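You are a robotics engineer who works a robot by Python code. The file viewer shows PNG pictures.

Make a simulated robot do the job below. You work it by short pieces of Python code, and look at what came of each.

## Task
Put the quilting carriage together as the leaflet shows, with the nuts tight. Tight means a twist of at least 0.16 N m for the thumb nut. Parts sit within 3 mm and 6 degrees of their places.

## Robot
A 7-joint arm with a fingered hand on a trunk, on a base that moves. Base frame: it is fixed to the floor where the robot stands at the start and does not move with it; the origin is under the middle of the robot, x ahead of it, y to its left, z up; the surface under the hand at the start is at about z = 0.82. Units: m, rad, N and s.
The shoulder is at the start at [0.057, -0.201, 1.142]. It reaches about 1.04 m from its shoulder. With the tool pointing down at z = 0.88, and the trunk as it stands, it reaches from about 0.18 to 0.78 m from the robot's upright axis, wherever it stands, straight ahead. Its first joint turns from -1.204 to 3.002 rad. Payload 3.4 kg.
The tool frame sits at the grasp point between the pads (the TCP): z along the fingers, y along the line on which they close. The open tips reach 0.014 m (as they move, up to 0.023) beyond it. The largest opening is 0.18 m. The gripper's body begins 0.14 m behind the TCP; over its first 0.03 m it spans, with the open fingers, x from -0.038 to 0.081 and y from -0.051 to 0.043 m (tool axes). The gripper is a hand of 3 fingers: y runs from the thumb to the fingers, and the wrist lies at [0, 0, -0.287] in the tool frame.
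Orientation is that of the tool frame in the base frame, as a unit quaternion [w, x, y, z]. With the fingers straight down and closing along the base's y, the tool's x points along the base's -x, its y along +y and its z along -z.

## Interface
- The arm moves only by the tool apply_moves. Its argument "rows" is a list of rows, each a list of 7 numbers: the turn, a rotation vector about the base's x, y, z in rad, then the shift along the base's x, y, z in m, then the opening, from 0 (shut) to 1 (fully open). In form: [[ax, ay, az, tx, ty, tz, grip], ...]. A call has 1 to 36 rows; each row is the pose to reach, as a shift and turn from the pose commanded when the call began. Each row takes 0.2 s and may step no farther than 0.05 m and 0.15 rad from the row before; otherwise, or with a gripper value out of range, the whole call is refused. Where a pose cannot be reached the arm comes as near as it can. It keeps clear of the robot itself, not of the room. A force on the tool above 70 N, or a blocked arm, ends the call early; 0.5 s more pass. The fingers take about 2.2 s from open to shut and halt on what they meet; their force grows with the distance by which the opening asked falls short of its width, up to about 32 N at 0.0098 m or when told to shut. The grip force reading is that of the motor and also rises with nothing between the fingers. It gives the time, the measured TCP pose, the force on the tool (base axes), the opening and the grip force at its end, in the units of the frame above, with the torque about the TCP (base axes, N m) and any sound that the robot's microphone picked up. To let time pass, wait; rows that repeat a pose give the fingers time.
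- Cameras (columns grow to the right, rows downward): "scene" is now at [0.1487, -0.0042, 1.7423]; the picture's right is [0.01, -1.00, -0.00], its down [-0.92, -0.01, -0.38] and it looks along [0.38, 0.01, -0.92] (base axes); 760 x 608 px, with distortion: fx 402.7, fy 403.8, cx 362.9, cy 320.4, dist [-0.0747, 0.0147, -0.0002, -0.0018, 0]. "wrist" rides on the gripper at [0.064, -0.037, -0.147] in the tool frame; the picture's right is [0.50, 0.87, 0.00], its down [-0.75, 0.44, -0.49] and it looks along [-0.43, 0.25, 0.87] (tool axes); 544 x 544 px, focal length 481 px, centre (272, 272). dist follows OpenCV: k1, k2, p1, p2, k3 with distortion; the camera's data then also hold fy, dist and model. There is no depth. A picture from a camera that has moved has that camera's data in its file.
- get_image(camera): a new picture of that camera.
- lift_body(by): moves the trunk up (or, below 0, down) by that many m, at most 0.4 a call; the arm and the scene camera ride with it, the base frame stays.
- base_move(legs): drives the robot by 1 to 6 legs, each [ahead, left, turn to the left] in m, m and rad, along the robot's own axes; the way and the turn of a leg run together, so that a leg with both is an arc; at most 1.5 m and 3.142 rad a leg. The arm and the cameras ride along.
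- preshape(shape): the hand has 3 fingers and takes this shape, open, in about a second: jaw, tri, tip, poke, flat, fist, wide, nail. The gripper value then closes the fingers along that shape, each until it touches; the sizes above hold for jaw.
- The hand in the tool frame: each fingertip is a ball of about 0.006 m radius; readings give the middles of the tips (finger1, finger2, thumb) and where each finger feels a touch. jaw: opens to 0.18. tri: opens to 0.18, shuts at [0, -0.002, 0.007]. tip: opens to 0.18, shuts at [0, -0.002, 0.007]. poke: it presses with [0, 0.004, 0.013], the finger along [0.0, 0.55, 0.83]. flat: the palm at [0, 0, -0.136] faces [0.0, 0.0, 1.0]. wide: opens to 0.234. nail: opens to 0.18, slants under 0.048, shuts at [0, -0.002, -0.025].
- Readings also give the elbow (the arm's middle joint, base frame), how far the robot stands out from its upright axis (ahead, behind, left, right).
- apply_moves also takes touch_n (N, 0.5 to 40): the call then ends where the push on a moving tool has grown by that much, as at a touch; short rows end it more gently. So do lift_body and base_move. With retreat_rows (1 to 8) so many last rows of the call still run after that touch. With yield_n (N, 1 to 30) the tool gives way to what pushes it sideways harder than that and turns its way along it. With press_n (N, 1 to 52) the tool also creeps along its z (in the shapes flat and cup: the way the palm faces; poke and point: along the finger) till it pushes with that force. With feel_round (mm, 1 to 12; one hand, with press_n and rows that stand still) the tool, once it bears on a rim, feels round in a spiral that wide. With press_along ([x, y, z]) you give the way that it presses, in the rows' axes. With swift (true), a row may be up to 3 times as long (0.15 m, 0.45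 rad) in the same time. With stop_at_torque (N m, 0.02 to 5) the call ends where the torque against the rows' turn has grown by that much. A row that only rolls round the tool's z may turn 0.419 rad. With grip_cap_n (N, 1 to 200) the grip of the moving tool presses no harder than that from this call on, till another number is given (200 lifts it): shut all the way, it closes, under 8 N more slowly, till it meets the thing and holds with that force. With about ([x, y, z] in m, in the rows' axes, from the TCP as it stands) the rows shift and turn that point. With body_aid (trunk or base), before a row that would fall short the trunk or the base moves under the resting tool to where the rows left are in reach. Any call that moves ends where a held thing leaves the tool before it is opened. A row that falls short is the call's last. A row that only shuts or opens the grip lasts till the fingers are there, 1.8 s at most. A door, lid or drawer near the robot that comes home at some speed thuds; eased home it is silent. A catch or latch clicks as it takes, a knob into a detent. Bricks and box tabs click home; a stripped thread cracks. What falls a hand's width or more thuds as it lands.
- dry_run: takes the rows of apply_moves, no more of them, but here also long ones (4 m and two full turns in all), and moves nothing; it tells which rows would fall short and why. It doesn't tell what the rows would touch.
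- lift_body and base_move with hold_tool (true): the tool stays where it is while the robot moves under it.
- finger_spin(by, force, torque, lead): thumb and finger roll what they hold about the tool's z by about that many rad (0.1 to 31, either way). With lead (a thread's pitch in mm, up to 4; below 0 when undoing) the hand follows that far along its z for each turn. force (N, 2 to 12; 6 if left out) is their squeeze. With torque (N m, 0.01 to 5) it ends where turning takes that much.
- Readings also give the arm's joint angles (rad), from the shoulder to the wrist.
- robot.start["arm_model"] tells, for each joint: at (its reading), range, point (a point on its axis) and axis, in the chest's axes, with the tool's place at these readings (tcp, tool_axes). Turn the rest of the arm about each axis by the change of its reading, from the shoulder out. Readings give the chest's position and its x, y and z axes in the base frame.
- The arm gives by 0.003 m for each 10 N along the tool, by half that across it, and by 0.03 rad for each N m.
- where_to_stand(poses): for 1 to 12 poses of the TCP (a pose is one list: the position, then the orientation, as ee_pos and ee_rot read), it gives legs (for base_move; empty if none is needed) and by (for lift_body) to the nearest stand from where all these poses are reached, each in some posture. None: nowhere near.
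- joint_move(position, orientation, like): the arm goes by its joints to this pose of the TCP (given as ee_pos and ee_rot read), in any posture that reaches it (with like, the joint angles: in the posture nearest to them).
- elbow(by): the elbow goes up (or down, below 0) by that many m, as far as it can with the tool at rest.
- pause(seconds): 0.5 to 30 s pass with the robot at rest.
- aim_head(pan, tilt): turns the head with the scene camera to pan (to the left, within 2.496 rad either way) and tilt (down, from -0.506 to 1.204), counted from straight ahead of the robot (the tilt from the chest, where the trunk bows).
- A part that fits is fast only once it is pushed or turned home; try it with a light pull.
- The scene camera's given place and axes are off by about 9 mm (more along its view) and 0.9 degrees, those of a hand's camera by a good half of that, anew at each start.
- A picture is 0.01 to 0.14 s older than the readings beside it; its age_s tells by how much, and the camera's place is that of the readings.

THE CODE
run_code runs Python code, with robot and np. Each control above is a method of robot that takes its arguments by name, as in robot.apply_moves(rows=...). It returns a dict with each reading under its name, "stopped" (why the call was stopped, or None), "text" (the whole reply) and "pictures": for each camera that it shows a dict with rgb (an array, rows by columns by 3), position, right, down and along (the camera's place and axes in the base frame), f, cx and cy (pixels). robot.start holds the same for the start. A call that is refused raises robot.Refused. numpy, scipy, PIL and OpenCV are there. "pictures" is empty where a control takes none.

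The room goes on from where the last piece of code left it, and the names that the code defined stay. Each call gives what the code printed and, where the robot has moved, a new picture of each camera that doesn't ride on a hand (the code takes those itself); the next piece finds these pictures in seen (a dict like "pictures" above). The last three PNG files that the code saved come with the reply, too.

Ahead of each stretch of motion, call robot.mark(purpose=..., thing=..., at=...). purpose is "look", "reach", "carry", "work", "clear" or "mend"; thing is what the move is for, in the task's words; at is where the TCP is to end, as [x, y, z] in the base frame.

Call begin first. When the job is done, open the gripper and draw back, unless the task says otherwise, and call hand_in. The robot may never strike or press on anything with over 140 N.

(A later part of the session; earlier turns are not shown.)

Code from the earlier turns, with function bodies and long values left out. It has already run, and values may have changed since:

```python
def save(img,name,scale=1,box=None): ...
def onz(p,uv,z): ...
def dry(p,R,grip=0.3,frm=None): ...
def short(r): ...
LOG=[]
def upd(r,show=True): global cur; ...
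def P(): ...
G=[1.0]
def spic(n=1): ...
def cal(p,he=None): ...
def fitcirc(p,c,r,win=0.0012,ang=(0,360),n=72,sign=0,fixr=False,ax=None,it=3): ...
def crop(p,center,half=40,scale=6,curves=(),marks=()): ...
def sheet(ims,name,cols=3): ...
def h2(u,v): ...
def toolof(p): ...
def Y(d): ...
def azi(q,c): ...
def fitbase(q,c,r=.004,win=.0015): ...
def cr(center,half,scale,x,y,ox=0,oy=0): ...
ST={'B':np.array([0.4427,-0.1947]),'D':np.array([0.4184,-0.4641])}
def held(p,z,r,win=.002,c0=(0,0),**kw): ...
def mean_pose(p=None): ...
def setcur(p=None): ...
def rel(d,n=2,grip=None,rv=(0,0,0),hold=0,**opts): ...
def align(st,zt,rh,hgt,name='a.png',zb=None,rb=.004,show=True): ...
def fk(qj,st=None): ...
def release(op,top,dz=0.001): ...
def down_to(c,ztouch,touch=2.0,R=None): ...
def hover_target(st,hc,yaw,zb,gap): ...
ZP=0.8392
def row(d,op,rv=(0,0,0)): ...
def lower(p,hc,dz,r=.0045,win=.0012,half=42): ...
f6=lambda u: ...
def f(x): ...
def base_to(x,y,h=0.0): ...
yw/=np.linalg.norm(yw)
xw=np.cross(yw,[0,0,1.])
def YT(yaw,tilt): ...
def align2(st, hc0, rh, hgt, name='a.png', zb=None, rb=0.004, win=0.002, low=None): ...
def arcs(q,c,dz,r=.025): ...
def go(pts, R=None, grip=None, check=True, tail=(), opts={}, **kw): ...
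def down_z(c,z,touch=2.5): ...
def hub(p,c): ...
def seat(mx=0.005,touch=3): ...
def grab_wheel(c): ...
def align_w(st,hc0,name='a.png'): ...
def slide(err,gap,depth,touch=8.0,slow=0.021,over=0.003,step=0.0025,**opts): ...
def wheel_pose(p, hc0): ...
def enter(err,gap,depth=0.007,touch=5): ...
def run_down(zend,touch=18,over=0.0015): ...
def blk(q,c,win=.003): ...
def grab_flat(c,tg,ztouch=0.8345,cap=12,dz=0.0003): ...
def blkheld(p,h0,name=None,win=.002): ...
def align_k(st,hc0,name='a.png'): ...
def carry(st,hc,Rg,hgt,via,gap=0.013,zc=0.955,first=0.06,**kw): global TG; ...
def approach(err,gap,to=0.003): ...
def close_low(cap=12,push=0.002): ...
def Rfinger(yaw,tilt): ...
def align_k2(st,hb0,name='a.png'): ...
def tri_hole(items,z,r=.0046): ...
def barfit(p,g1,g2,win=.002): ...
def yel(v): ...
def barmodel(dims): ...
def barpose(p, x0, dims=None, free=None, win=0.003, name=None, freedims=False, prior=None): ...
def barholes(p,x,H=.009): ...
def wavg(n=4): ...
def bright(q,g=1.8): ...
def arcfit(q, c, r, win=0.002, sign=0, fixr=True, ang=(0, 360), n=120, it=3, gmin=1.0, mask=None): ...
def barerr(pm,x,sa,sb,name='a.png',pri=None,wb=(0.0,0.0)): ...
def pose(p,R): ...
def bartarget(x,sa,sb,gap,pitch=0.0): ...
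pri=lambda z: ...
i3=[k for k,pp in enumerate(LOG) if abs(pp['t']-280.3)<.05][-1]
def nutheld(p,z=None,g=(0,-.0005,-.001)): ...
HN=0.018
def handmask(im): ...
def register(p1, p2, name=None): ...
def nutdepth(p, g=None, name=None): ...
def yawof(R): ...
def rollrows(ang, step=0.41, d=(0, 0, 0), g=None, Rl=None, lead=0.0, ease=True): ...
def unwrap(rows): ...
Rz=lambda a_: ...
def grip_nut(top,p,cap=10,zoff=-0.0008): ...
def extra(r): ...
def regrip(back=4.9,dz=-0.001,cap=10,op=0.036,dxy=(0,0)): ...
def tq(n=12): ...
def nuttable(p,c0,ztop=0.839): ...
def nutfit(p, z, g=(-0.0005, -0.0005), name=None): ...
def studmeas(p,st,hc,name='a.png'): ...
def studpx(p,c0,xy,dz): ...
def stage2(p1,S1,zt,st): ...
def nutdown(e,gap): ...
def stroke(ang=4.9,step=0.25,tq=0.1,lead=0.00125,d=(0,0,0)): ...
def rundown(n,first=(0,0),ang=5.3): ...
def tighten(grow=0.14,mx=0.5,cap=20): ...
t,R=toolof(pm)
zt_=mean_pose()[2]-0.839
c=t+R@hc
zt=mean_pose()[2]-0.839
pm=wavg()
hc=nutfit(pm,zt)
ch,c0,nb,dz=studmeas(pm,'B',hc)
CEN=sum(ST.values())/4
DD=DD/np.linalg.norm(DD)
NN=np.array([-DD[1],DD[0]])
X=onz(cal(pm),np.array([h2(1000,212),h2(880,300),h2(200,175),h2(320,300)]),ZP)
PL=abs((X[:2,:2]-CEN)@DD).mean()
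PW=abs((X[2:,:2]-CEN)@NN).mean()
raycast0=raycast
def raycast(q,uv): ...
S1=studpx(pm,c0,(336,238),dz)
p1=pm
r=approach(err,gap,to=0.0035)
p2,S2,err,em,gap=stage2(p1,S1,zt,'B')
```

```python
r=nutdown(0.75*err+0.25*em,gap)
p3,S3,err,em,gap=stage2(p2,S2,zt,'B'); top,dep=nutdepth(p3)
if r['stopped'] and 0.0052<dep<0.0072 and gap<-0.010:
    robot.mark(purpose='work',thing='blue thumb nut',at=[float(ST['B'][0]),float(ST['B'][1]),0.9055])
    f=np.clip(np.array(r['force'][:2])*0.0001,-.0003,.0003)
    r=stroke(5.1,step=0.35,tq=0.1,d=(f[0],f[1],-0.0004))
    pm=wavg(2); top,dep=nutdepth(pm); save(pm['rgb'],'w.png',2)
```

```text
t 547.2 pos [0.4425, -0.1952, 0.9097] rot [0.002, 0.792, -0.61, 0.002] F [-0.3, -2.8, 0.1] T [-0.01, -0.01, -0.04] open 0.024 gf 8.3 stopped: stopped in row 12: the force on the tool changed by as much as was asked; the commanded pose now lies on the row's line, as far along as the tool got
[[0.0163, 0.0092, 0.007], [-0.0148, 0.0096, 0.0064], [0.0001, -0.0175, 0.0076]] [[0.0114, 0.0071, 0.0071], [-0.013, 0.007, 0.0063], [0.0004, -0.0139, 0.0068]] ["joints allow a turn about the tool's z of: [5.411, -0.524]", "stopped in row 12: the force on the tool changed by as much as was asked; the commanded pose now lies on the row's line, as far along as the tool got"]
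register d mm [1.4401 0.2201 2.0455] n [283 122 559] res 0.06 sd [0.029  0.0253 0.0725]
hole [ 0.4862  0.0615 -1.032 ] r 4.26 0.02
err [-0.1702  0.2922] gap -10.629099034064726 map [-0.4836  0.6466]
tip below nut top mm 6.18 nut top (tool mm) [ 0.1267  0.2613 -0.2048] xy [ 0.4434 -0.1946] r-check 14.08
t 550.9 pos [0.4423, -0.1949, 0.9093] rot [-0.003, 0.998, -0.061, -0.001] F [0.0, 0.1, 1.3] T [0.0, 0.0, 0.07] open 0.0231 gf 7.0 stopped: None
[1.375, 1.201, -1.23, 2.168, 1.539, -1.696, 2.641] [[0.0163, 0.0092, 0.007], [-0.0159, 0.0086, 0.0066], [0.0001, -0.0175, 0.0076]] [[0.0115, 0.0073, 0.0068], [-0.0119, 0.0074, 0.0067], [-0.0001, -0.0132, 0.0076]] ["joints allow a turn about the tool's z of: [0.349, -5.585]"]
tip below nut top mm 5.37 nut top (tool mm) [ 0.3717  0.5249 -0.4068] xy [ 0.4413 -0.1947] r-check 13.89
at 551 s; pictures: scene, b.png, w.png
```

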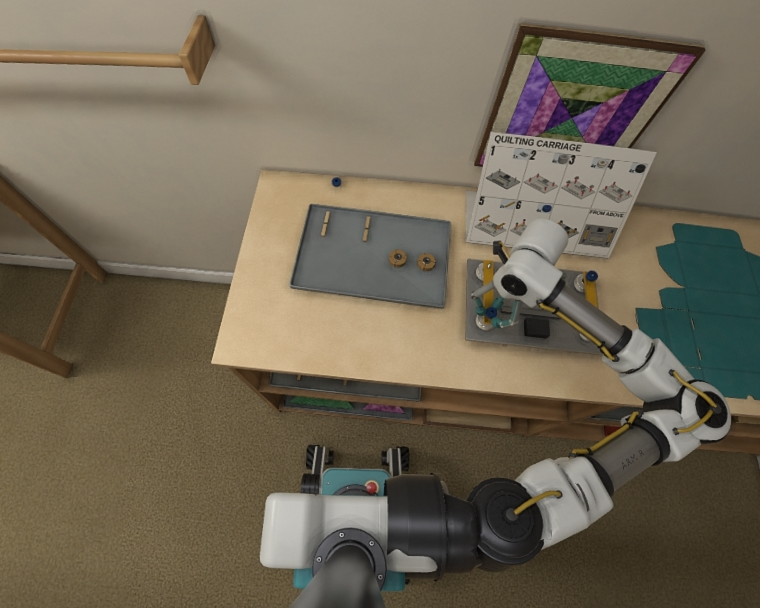

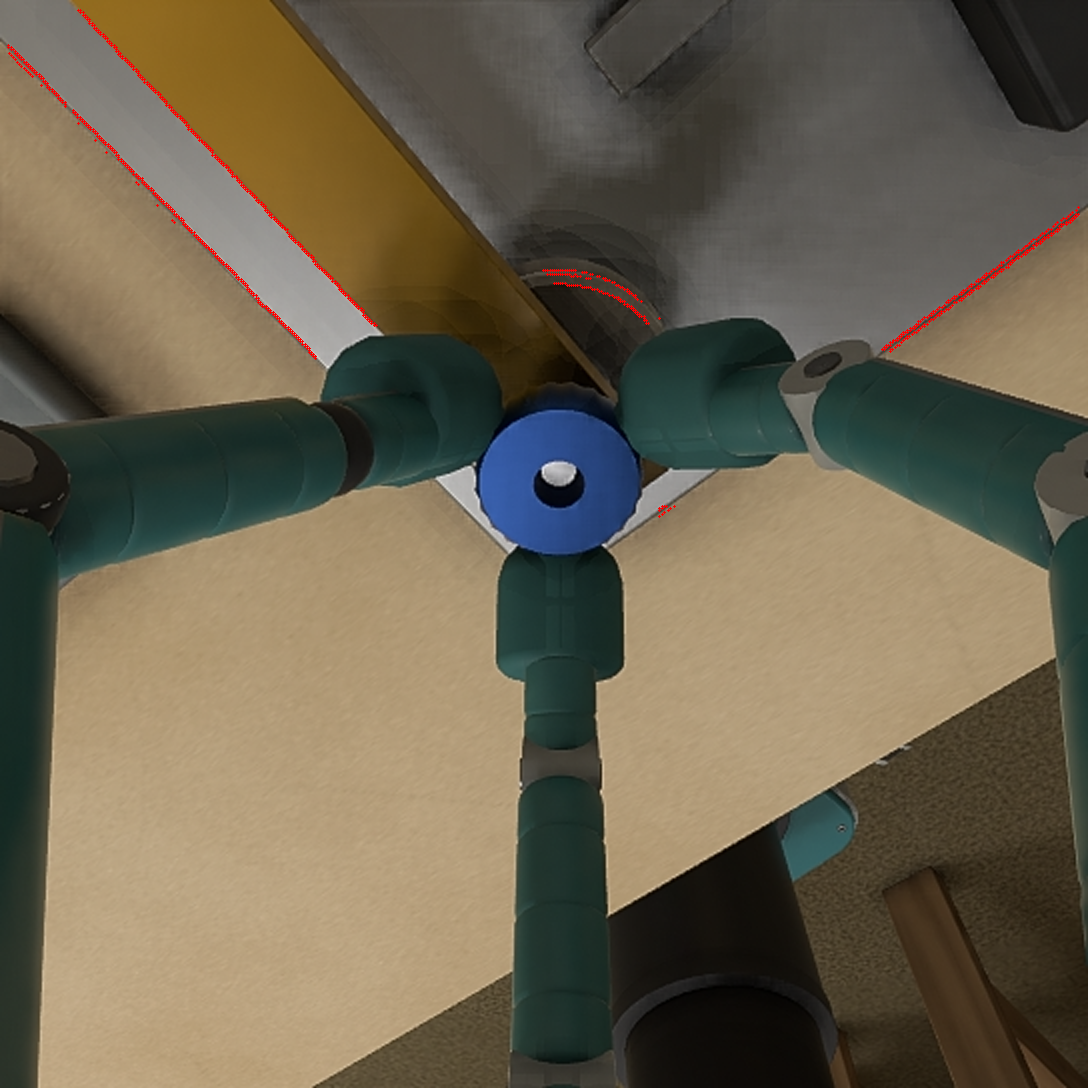

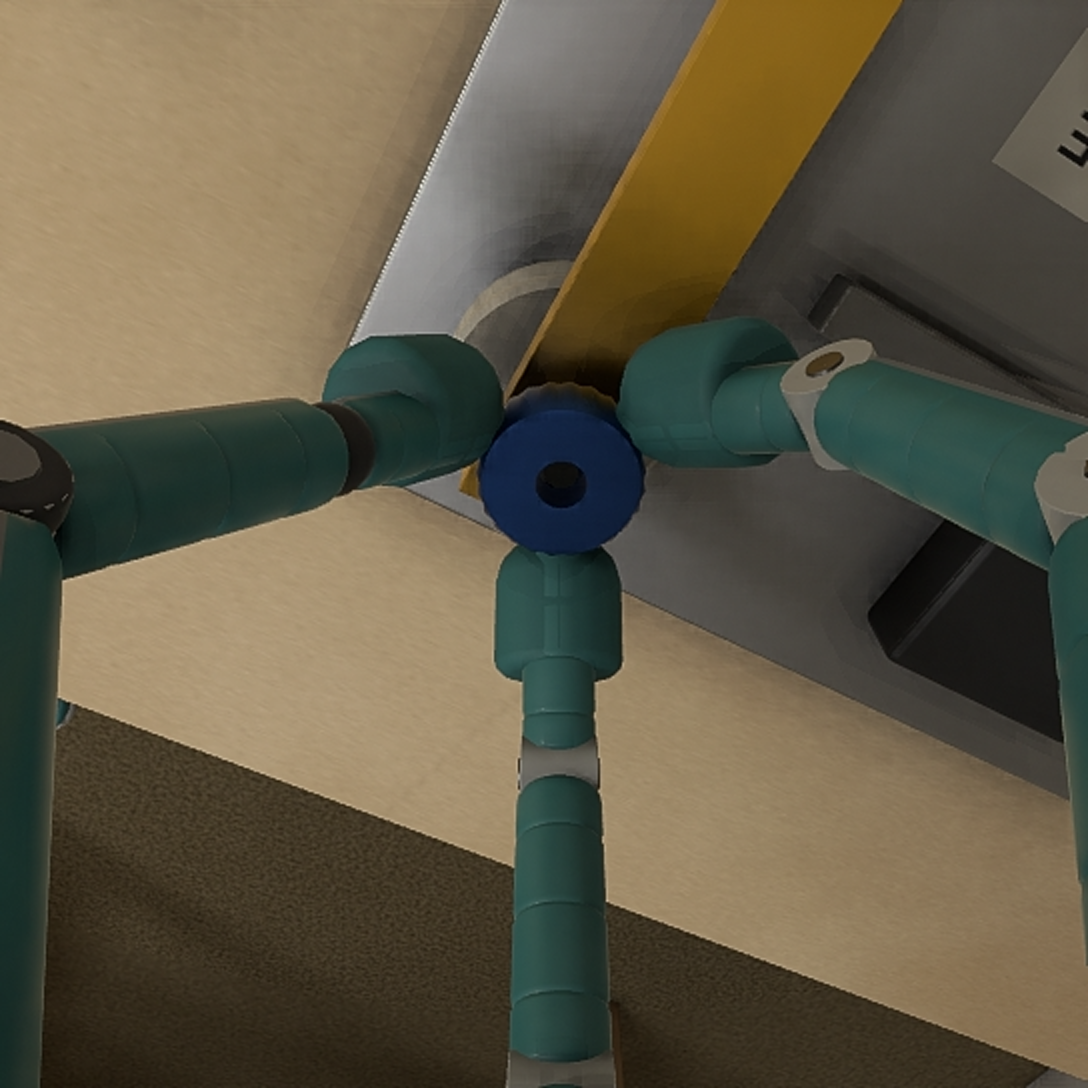

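```python
ok=rundown(3)
if ok:
    r=regrip(5.3,dz=0.0003)
    r=stroke(5.3,step=0.2,tq=0.1)
    pm=wavg(2); top,dep=nutdepth(pm); save(pm['rgb'],'w.png',2)
```

```text
t 556.5 pos [0.4433, -0.1952, 0.9082] rot [-0.002, 0.85, -0.527, 0.0] F [1.0, 0.8, -0.4] T [-0.01, -0.02, 0.02] open 0.0262 gf 7.2 stopped: None
[1.403, 1.206, -1.26, 2.171, 1.543, -1.684, -2.655] [[0.0163, 0.0092, 0.007], [-0.0159, 0.0086, 0.0066], [0.0003, -0.0177, 0.008]] [[0.0118, 0.0076, 0.0072], [-0.0116, 0.0072, 0.0069], [-0.0002, -0.0144, 0.0065]]
t 560.1 pos [0.4421, -0.1959, 0.9081] rot [-0.002, 0.998, -0.063, -0.001] F [0.5, 1.5, 0.9] T [-0.01, 0.0, 0.02] open 0.0253 gf 9.7 stopped: None
[1.375, 1.203, -1.234, 2.169, 1.536, -1.695, 2.644] [[0.0163, 0.0092, 0.007], [-0.0148, 0.0084, 0.0071], [0.0003, -0.0177, 0.008]] [[0.0125, 0.0059, 0.0074], [-0.0114, 0.0074, 0.0069], [0.0005, -0.015, 0.0074]] ["joints allow a turn about the tool's z of: [0.349, -5.585]"]
tip below nut top mm 4.59 nut top (tool mm) [ 0.6694 -0.5329 -1.3031] xy [ 0.4424 -0.1948] r-check 13.79
t 565.9 pos [0.4433, -0.1954, 0.9059] rot [-0.002, 0.849, -0.528, 0.0] F [1.6, 1.4, 0.3] T [0.04, 0.0, 0.0] open 0.025 gf 9.7 stopped: None
[1.417, 1.208, -1.281, 2.171, 1.541, -1.677, -2.651] [[0.0163, 0.0092, 0.007], [-0.0161, 0.0086, 0.0071], [-0.0003, -0.0168, 0.0071]] [[0.0114, 0.0075, 0.0069], [-0.013, 0.0076, 0.0067], [0.0002, -0.0129, 0.0064]]
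t 569.5 pos [0.4428, -0.1953, 0.9056] rot [-0.002, 0.998, -0.064, 0.0] F [-1.0, 0.6, 1.0] T [-0.02, 0.0, 0.07] open 0.024 gf 9.6 stopped: None
[1.405, 1.204, -1.269, 2.171, 1.539, -1.681, 2.648] [[0.0154, 0.0093, 0.0072], [-0.0161, 0.0086, 0.0071], [-0.0003, -0.0168, 0.0071]] [[0.0121, 0.0086, 0.0067], [-0.0132, 0.0067, 0.0074], [0.0, -0.0135, 0.0073]] ["joints allow a turn about the tool's z of: [0.349, -5.585]"]
tip below nut top mm 3.53 nut top (tool mm) [ 0.019   0.4563 -2.0092] xy [ 0.4424 -0.194 ] r-check 13.82
t 575.2 pos [0.443, -0.196, 0.9053] rot [-0.002, 0.85, -0.526, 0.001] F [0.7, 1.1, 0.6] T [0.01, -0.03, 0.01] open 0.0255 gf 10.0 stopped: None
[1.426, 1.206, -1.293, 2.171, 1.541, -1.676, -2.655] [[0.0158, 0.0095, 0.0072], [-0.0146, 0.009, 0.0068], [0.0005, -0.0182, 0.0066]] [[0.0131, 0.0064, 0.0065], [-0.0122, 0.0074, 0.0074], [0.0006, -0.0139, 0.0059]]
t 578.8 pos [0.442, -0.1957, 0.9052] rot [0.0, 0.998, -0.061, -0.001] F [1.5, 0.4, 0.2] T [0.0, -0.03, 0.06] open 0.0254 gf 9.9 stopped: None
[1.367, 1.199, -1.232, 2.169, 1.527, -1.695, 2.644] [[0.0146, 0.009, 0.0073], [-0.0161, 0.0082, 0.0071], [-0.0002, -0.0184, 0.0066]] [[0.0123, 0.0068, 0.0069], [-0.0134, 0.0061, 0.0071], [0.0009, -0.014, 0.007]] ["joints allow a turn about the tool's z of: [0.349, -5.585]"]
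tip below nut top mm 2.01 nut top (tool mm) [ 0.3732 -0.0238 -0.8351] xy [ 0.4425 -0.1948] r-check 13.82
t 584.1 pos [0.4422, -0.1958, 0.9056] rot [-0.002, 0.849, -0.528, -0.003] F [1.5, 0.4, -0.6] T [0.0, 0.01, 0.01] open 0.0235 gf 7.0 stopped: None
[1.419, 1.208, -1.285, 2.169, 1.545, -1.677, -2.653] [[0.0158, 0.0093, 0.0068], [-0.0163, 0.0088, 0.0069], [-0.0002, -0.0184, 0.0066]] [[0.0123, 0.0076, 0.0069], [-0.012, 0.0073, 0.0068], [0.0004, -0.0138, 0.0065]]
t 589.2 pos [0.4423, -0.1945, 0.9056] rot [-0.004, 0.858, 0.513, -0.003] F [1.1, 0.9, 0.0] T [0.02, -0.02, 0.08] open 0.0242 gf 10.0 stopped: stopped in row 23: the torque grew by the amount asked; the commanded pose is now the measured one
[1.379, 1.199, -1.244, 2.166, 1.538, -1.689, 1.44] [[0.0146, 0.0076, 0.0079], [-0.016, 0.0108, 0.008], [-0.0005, -0.0168, 0.0067]] [[0.0118, 0.0056, 0.0066], [-0.013, 0.0091, 0.0068], [-0.0006, -0.0142, 0.0071]] ["joints allow a turn about the tool's z of: [1.571, -4.363]", 'stopped in row 23: the torque grew by the amount asked; the commanded pose is now the measured one']
tip below nut top mm 1.5 nut top (tool mm) [-0.9974  0.6735 -0.2498] xy [ 0.4425 -0.1951] r-check 13.6
at 589 s; pictures: scene, w.png
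```

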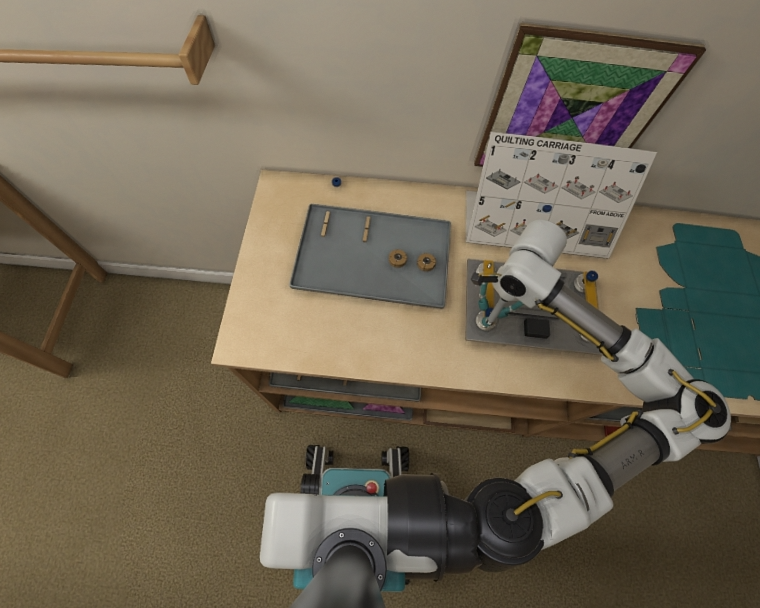

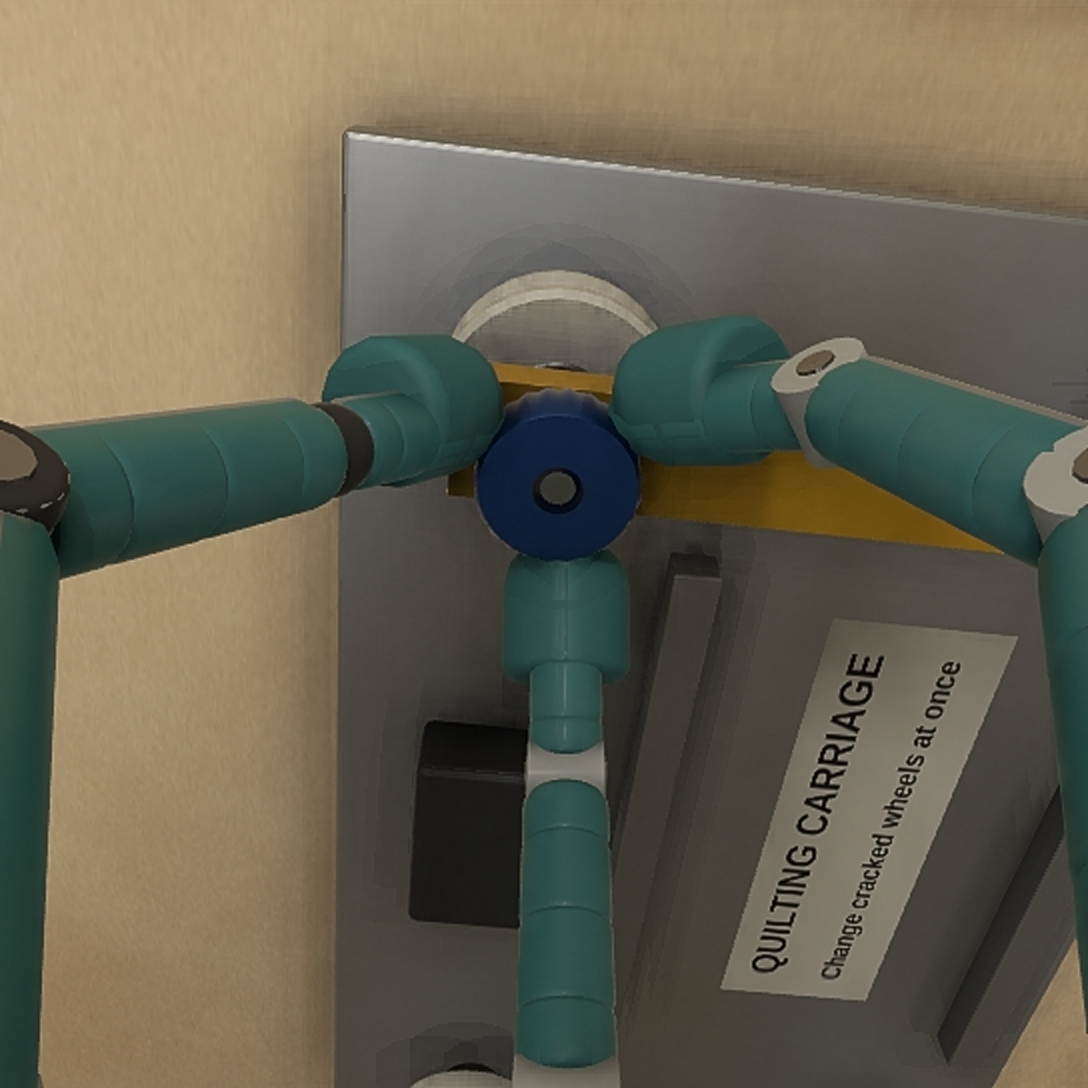

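```python
r=tighten(0.15)
pm=wavg(2); top,dep=nutdepth(pm)
```

```text
t 591.1 pos [0.4425, -0.1945, 0.9051] rot [-0.006, 0.895, 0.445, 0.0] F [1.2, 0.5, 0.3] T [0.01, -0.06, 0.19] open 0.0243 gf 20.2 stopped: stopped in row 6: the torque grew by the amount asked; the commanded pose is now the measured one
[1.37, 1.201, -1.236, 2.162, 1.538, -1.688, 1.59] [[0.0146, 0.0076, 0.0079], [-0.0157, 0.0106, 0.0065], [-0.0005, -0.0168, 0.0067]] [[0.0112, 0.0061, 0.0064], [-0.0135, 0.0087, 0.006], [0.0005, -0.013, 0.0068]] ["joints allow a turn about the tool's z of: [1.396, -4.538]", 'stopped in row 6: the torque grew by the amount asked; the commanded pose is now the measured one'] turned 0.1549639684889283
tip below nut top mm 1.3 nut top (tool mm) [-1.0523  0.582  -0.7745] xy [ 0.4427 -0.195 ] r-check 13.61
at 591 s; pictures: scene
```

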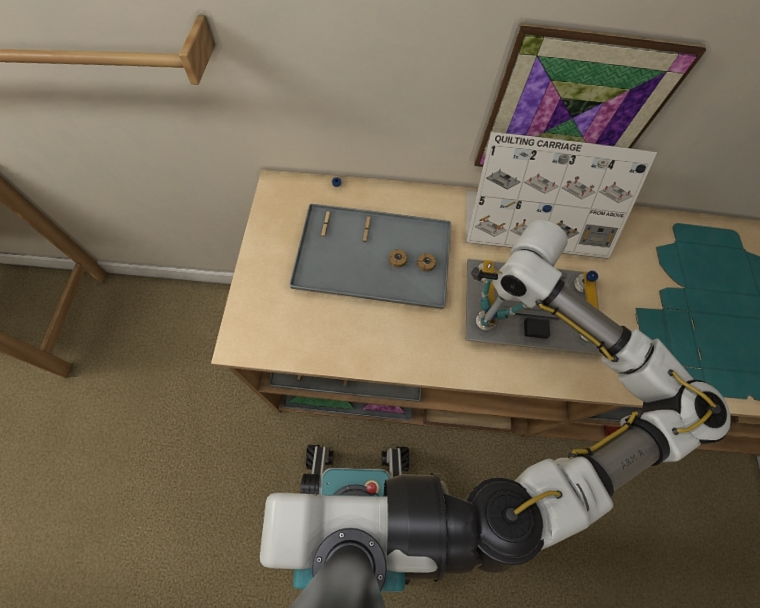

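```python
r=upd(robot.apply_moves(rows=rollrows(0.05,step=0.025,ease=False),stop_at_torque=0.1)); print(r['joint angles'],extra(r))
```

```text
t 592.1 pos [0.4421, -0.1937, 0.9042] rot [-0.004, 0.905, 0.425, -0.002] F [0.5, 2.4, -0.1] T [0.0, 0.02, 0.24] open 0.0243 gf 19.1 stopped: None
[1.37, 1.197, -1.234, 2.162, 1.538, -1.693, 1.637] ["joints allow a turn about the tool's z of: [1.222, -4.538]"]
at 592 s; pictures: scene
```

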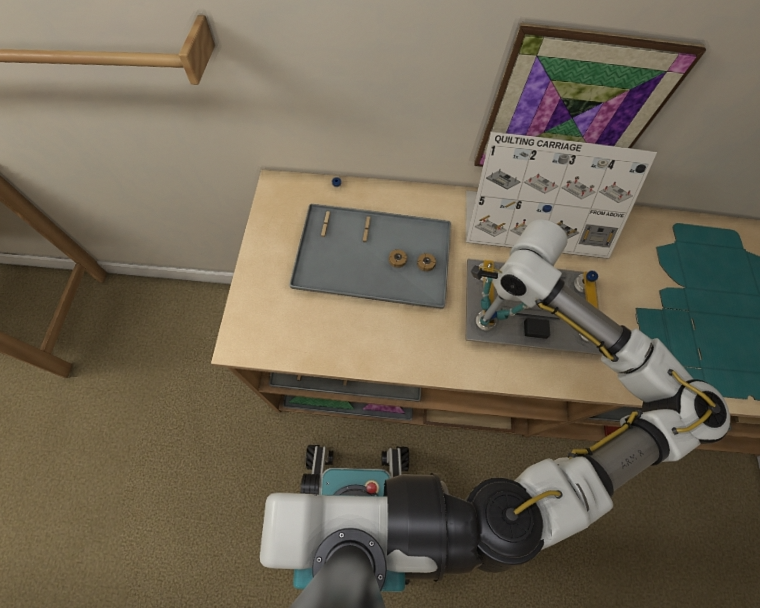

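```python
robot.mark(purpose='clear',thing='blue thumb nut',at=[0.4425,-0.194,0.95])
g=0.040/0.18
r=upd(robot.apply_moves(rows=[[0,0,0,0,0,0,g],[0,0,0.02,0,0,0.001,g]])); G[0]=g; print(r.get('touch'))
pB=wavg(2); nutdepth(pB)
assert not r.get('touch')
robot.mark(purpose='reach',thing='blue thumb nut',at=[0.899,0.211,0.84])
setcur(); p0=P()
r=go([p0+[0,0,0.05],(0.56,-0.07,0.975)],Y(-95),g,round_=0.03,vmax=0.047,wmax=0.14,rspan=(0.2,1.0))
r=base_to(0.037,0.355)
r=upd(robot.lift_body(by=-0.07)); print(r['chest position'],r['joint angles'])
pm=wavg(2); save(pm['rgb'],'w.png',2)
```

```text
t 593.7 pos [0.4416, -0.1942, 0.9044] rot [-0.004, 0.903, 0.429, -0.003] F [0.1, -0.1, -0.2] T [-0.01, 0.02, 0.0] open 0.0401 gf 0.0 stopped: None
None
tip below nut top mm 1.5 nut top (tool mm) [ 0.3396  0.5581 -1.1623] xy [ 0.4414 -0.1939] r-check 13.65
t 595.9 pos [0.5614, -0.0703, 0.9777] rot [-0.004, 0.736, 0.677, 0.003] F [0.3, 0.1, -1.3] T [-0.01, 0.0, 0.0] open 0.0401 gf 0.0 stopped: None
   off target mm [ 1.4 -0.3  2.7]
t 598.3 pos [0.6501, 0.1565, 0.9773] rot [-0.003, 0.736, 0.677, 0.004] F [0.5, 1.1, 0.4] T [-0.02, 0.02, 0.04] open 0.0401 gf 0.2 stopped: None
[0.034, 0.3566, -0.006] [0.0632, 0.352, 1.1922]
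t 599.9 pos [0.6492, 0.1546, 0.9071] rot [0.0, 0.736, 0.677, 0.002] F [-0.1, -0.8, 0.4] T [-0.01, 0.05, 0.02] open 0.0401 gf 0.0 stopped: None
[0.086, 0.3511, 1.1246] [1.419, 0.703, -0.97, 1.866, 1.449, -2.014, 1.143]
at 600 s; pictures: scene, w.png
```

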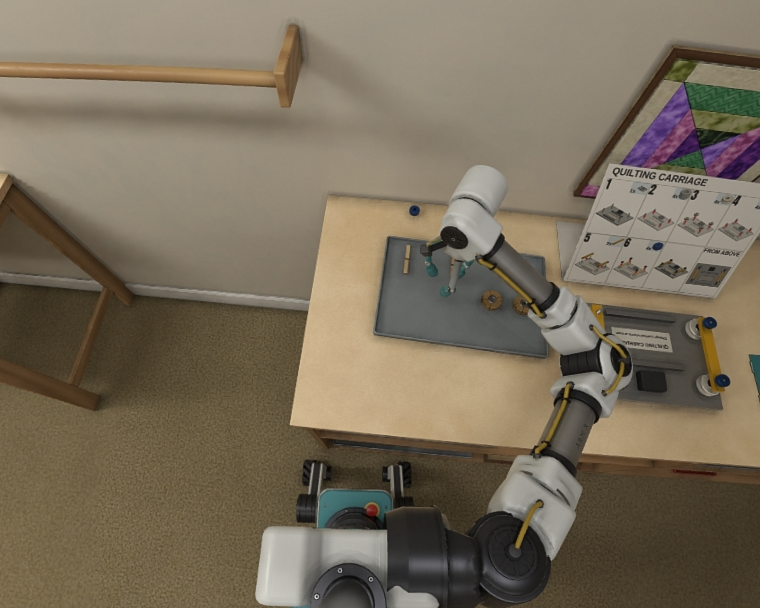

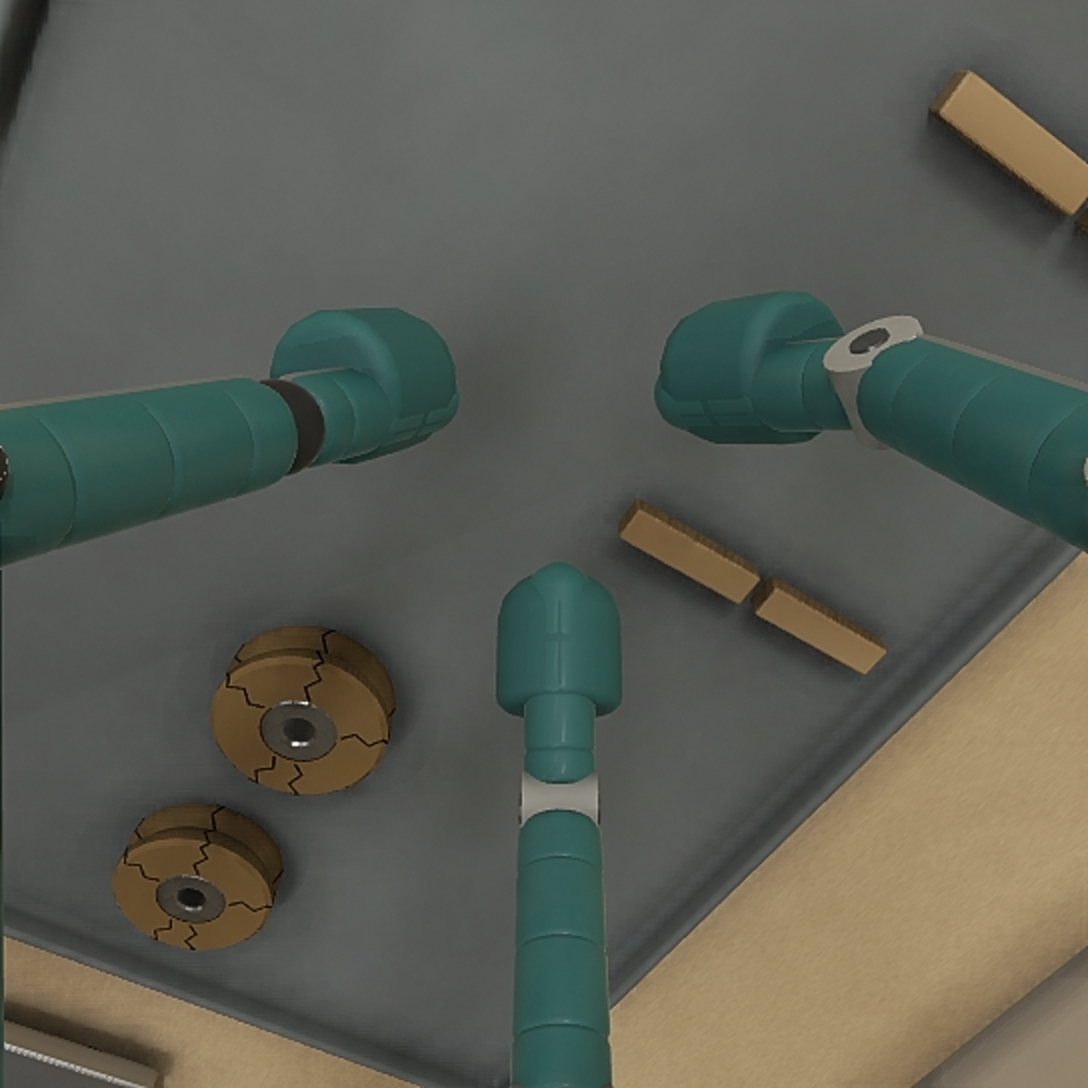

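```python
print(xw,yw)
q3=cal(LOG[i3]); n4=fitcirc(q3,onz(q3,np.array([h2(670,726)]),.839),.0043,win=.001,sign=1)[0]; print(n4)
Wl=onz(q3,np.array([h2(1015,512),h2(800,748),h2(612,950)]),.821); print(Wl,[(w-n4)[:2]@xw[:2] for w in Wl])
setcur()
for tilt in (10,12):
    Rg=YT(-95,tilt); print(tilt,Rg.apply([0,0,1]))
    for z in (0.87,0.84):
        tg=np.r_[n4[:2],z-0.0065]-Rg.apply([0,0,.007]); print('  ',tg,short(dry(tg,Rg,G[0])))
    print(short(dry((0.86,0.21,0.885),Rg,G[0])))
```

```text
[ 0.9959 -0.09    0.    ] [0.09   0.9959 0.    ]
[0.8984 0.2113 0.839 ]
[[0.9395 0.2724 0.821 ]
 [0.9358 0.2065 0.821 ]
 [0.9307 0.1308 0.821 ]] [np.float64(0.03540115229420452), np.float64(0.03764512737619358), np.float64(0.03936815294986459)]
10 [ 0.1729 -0.0156 -0.9848]
   [0.8972 0.2114 0.8704] every row is in reach
   [0.8972 0.2114 0.8404] every row is in reach
every row is in reach
12 [ 0.2071 -0.0187 -0.9781]
   [0.897  0.2114 0.8703] every row is in reach
   [0.897  0.2114 0.8403] every row is in reach
every row is in reach
at 600 s; pictures: scene
```

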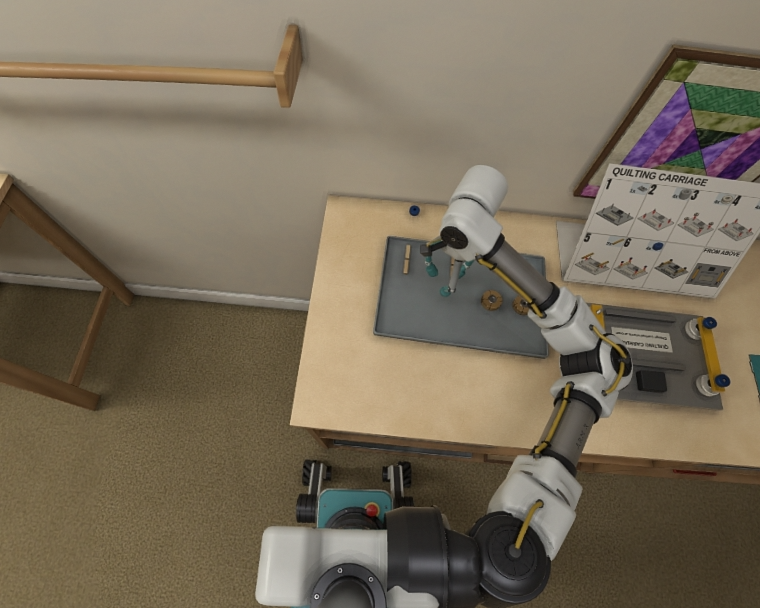

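```python
R4=YT(-95,10); gp=np.r_[n4[:2],0.8335]-R4.apply([0,0,.007]); TG=gp-R4.apply([0,0,0.032]); print(gp,TG)
r=go([(0.85,0.208,0.892),TG-R4.apply([0,0,0.006])-0.008*np.r_[xw[:2],0]],R4,0.040/0.18,round_=0.04,vmax=0.04,rspan=(0.0,0.65)); print(r['joint angles'])
pm=wavg(2); save(pm['rgb'],'w.png',2)
sp=spic(2); save(sp['rgb'],'s.png',4,box=(330,60,530,260))
```

```text
[0.8972 0.2114 0.8404] [0.8917 0.2119 0.8719]
t 602.9 pos [0.8814, 0.2155, 0.8774] rot [0.063, 0.735, 0.673, 0.058] F [0.4, 1.2, -0.2] T [0.0, -0.02, -0.03] open 0.0401 gf 0.0 stopped: None
   off target mm [-1.2599  2.78   -0.4163]
[1.691, 0.225, -1.354, 0.857, 1.295, -1.573, 0.695]
at 603 s; pictures: scene, w.png, s.png
```

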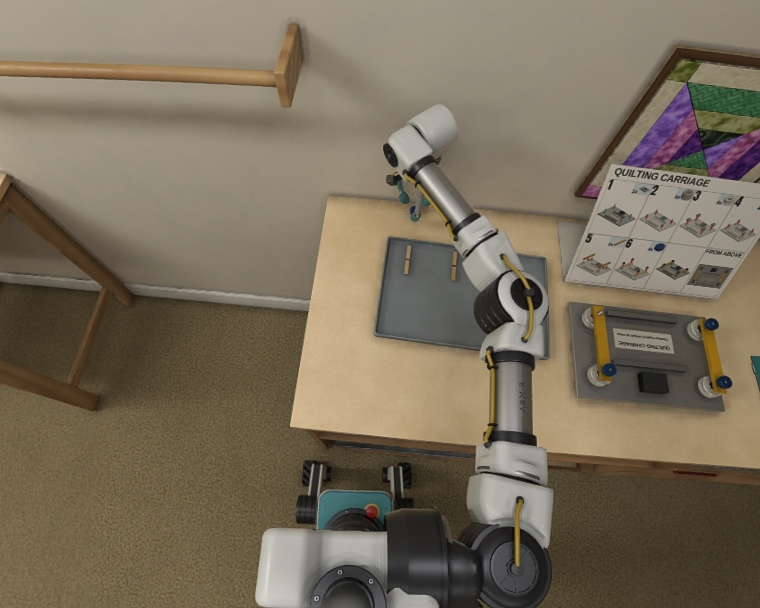

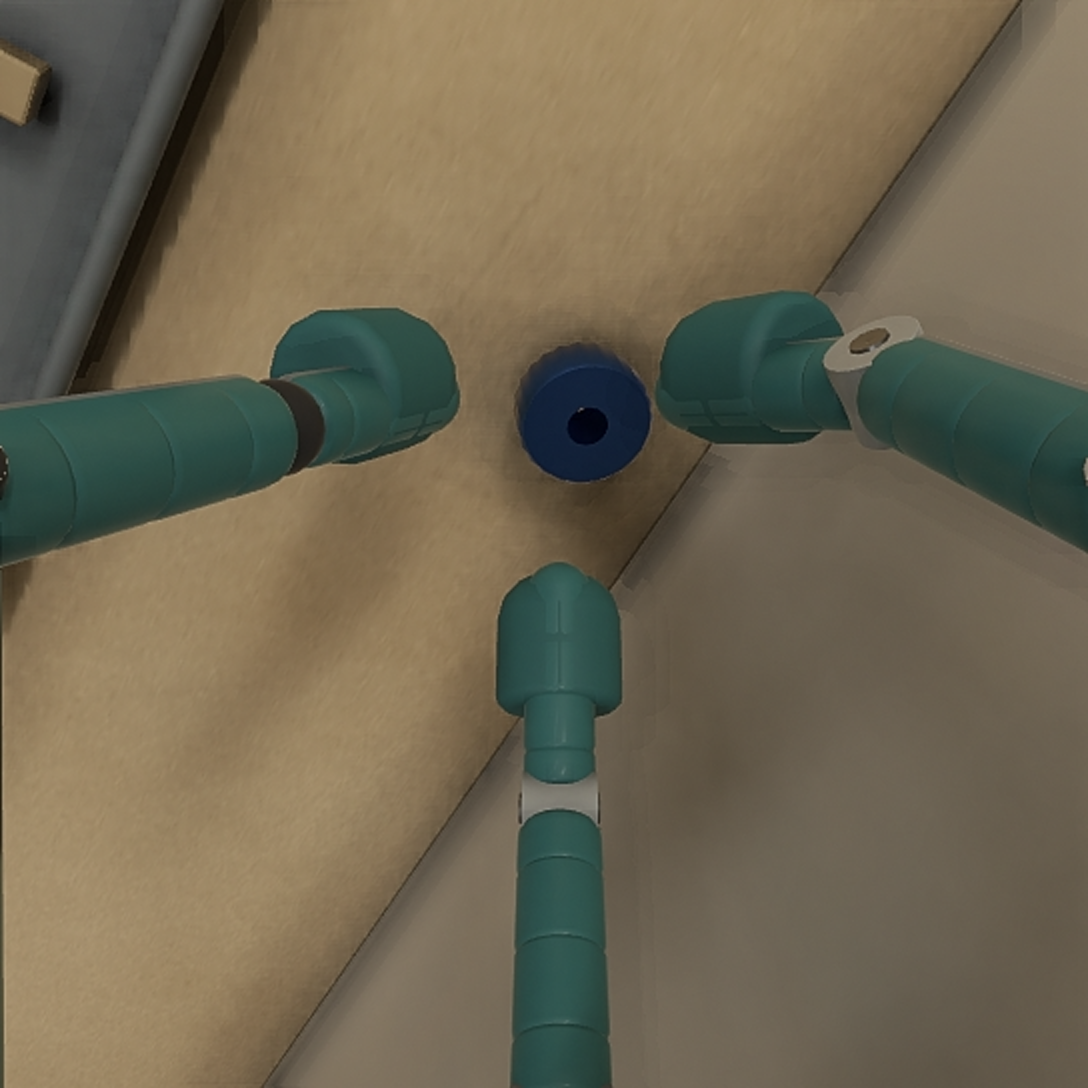

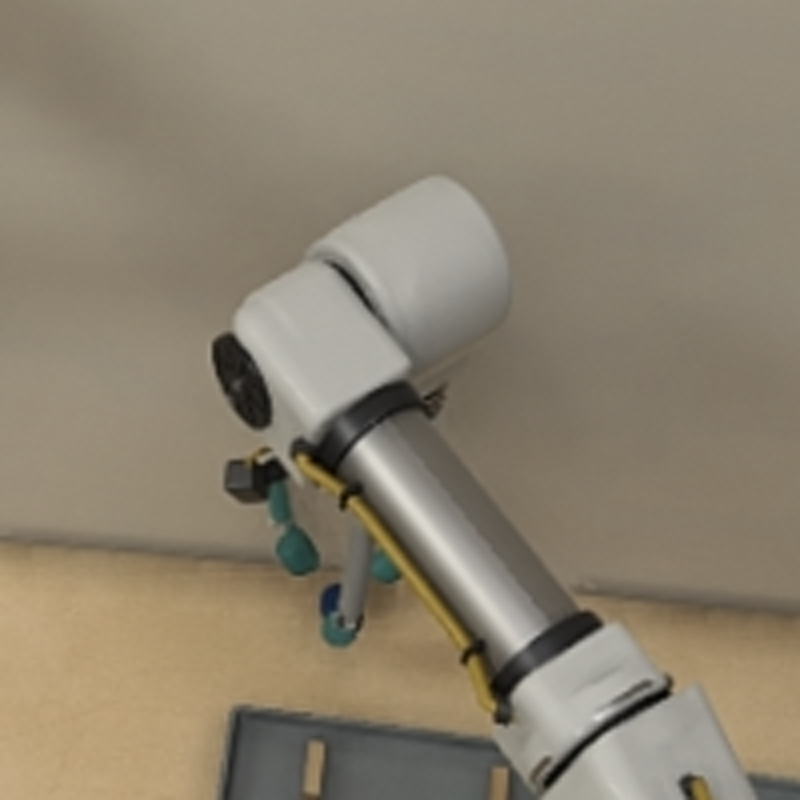

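```python
q=cal(pm); t,R=toolof(pm); dz=(mean_pose()-t)[2]
qb=dict(q,rgb=np.repeat((q['rgb'][...,2:3].astype(float)-.5*q['rgb'][...,0:1]),3,2))
c,r_,e=fitcirc(qb,onz(q,np.array([h2(587,426)]),.839-dz),.0043,win=.001,sign=1); print(c,r_,e)
Wl=onz(q,np.array([h2(1020,5),h2(712,445),h2(265,1085)]),.821-dz); print([(w-c)[:2]@xw[:2] for w in Wl])
gp=np.r_[c[:2],0.8337-dz]-R@[0,0,.007]; d=gp-t; off=mean_pose()-(TG-R4.apply([0,0,0.006])-0.008*np.r_[xw[:2],0]); d[:2]+=0.6*off[:2]; print(d,off)
ax=R@[0,0,1.]; along=d@ax; lat=d-along*ax
fs=np.array([0.004,0.009,0.014,0.019,0.024,0.029,along-0.006,along-0.003,along-0.001,along]); fs=np.sort(fs[fs<=along])
rows=[[0,0,0,*map(float,lat*min(1,(k+1)/3)+ax*f),G[0]] for k,f in enumerate(fs)]
print(short(robot.dry_run(rows=rows)))
r=upd(robot.apply_moves(rows=rows,touch_n=2.5)); print(r['fingertips'],r.get('touch'))
pm=wavg(2); save(pm['rgb'],'w.png',2)
```

```text
[0.8995 0.2118 0.8392] 0.004286858014296669 0.052753181364214835
[np.float64(0.03593371023647999), np.float64(0.037717154731585247), np.float64(0.04308593818753005)]
[ 0.0143 -0.0017 -0.037 ] [ 0.0001  0.0026 -0.0002]
every row is in reach
t 605.9 pos [0.8989, 0.2114, 0.8401] rot [0.063, 0.735, 0.673, 0.058] F [0.0, -0.2, 0.4] T [-0.02, -0.02, -0.02] open 0.0401 gf 0.0 stopped: None
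[[0.0234, 0.0134, 0.0072], [-0.0229, 0.0129, 0.0076], [0.0001, -0.0255, 0.0068]] None
at 606 s; pictures: scene, w.png
```

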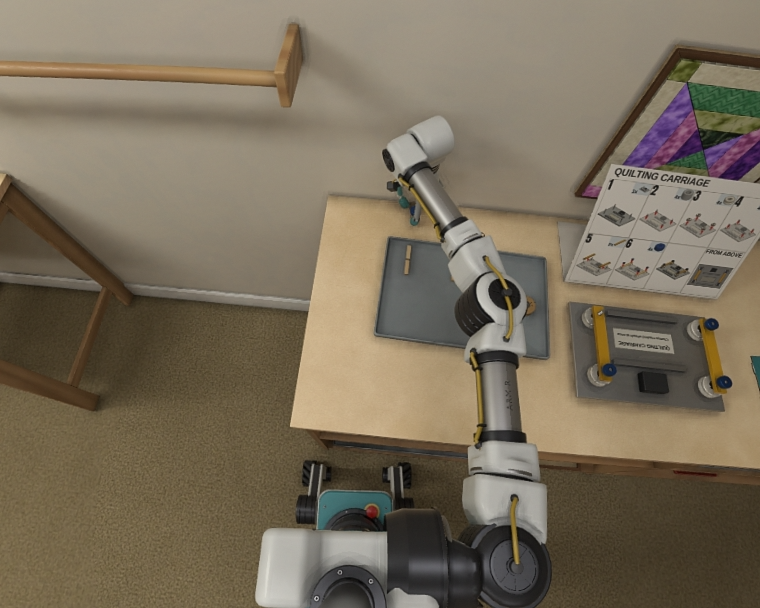

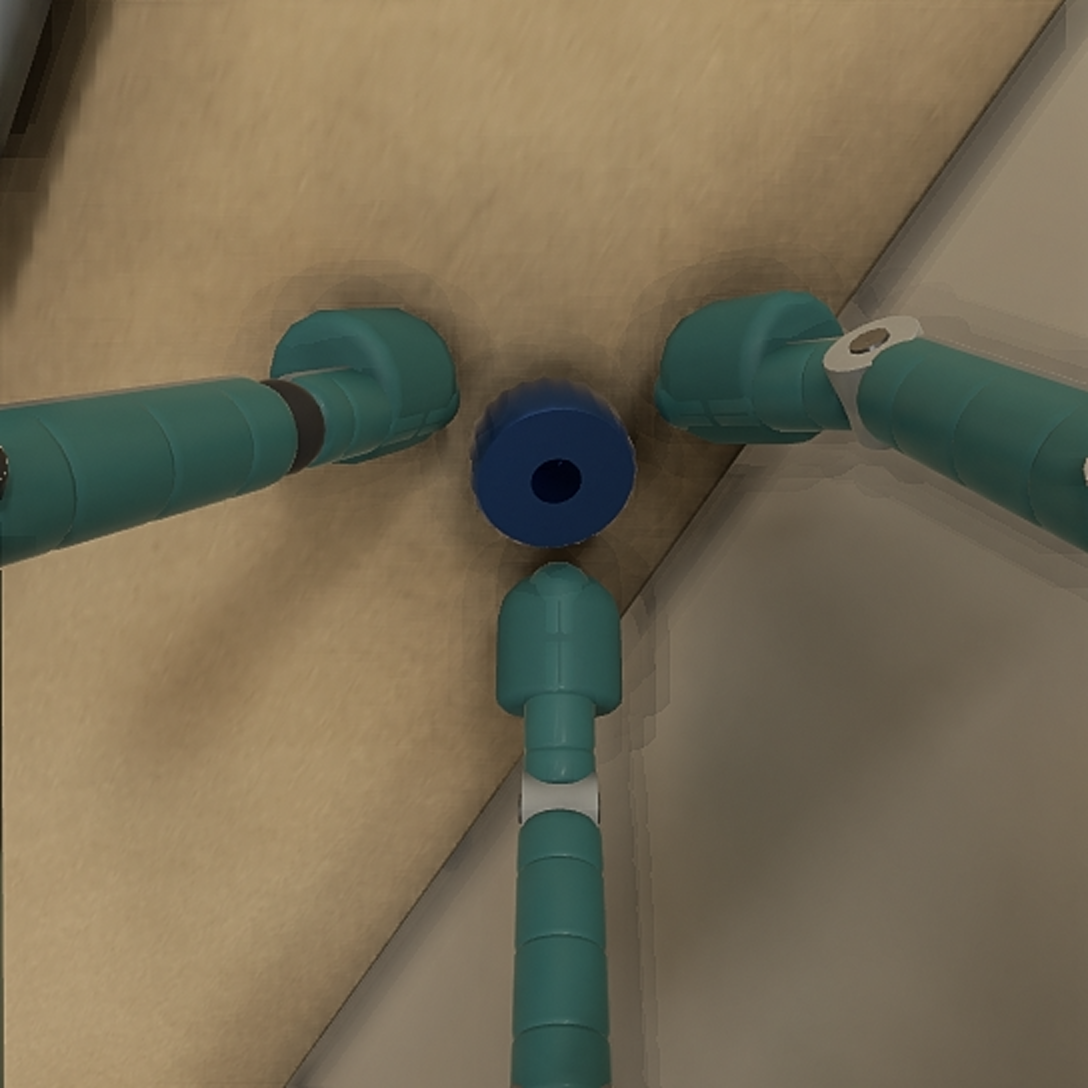

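```python
pre=pm
r=upd(robot.apply_moves(rows=[[0,0,0,0,0,0,0.0]]*3,grip_cap_n=10)); G[0]=0.0; print(r['fingertips'],r.get('touch'))
pm=wavg(3); save(pm['rgb'],'w.png',2)
sheet([crop(bright(cal(z),3),(277,236),50,6) for z in (pre,pm)],'a.png',2)
```

```text
t 607.5 pos [0.8988, 0.2115, 0.84] rot [0.063, 0.735, 0.673, 0.058] F [0.6, 0.0, 0.8] T [0.02, 0.02, 0.03] open 0.0253 gf 9.8 stopped: None
[[0.0141, 0.0088, 0.0068], [-0.0164, 0.0103, 0.0073], [0.0002, -0.017, 0.0075]] [[0.0122, 0.0073, 0.0067], [-0.0131, 0.0074, 0.0068], [-0.0014, -0.0139, 0.0065]]
at 608 s; pictures: scene, w.png, a.png
```

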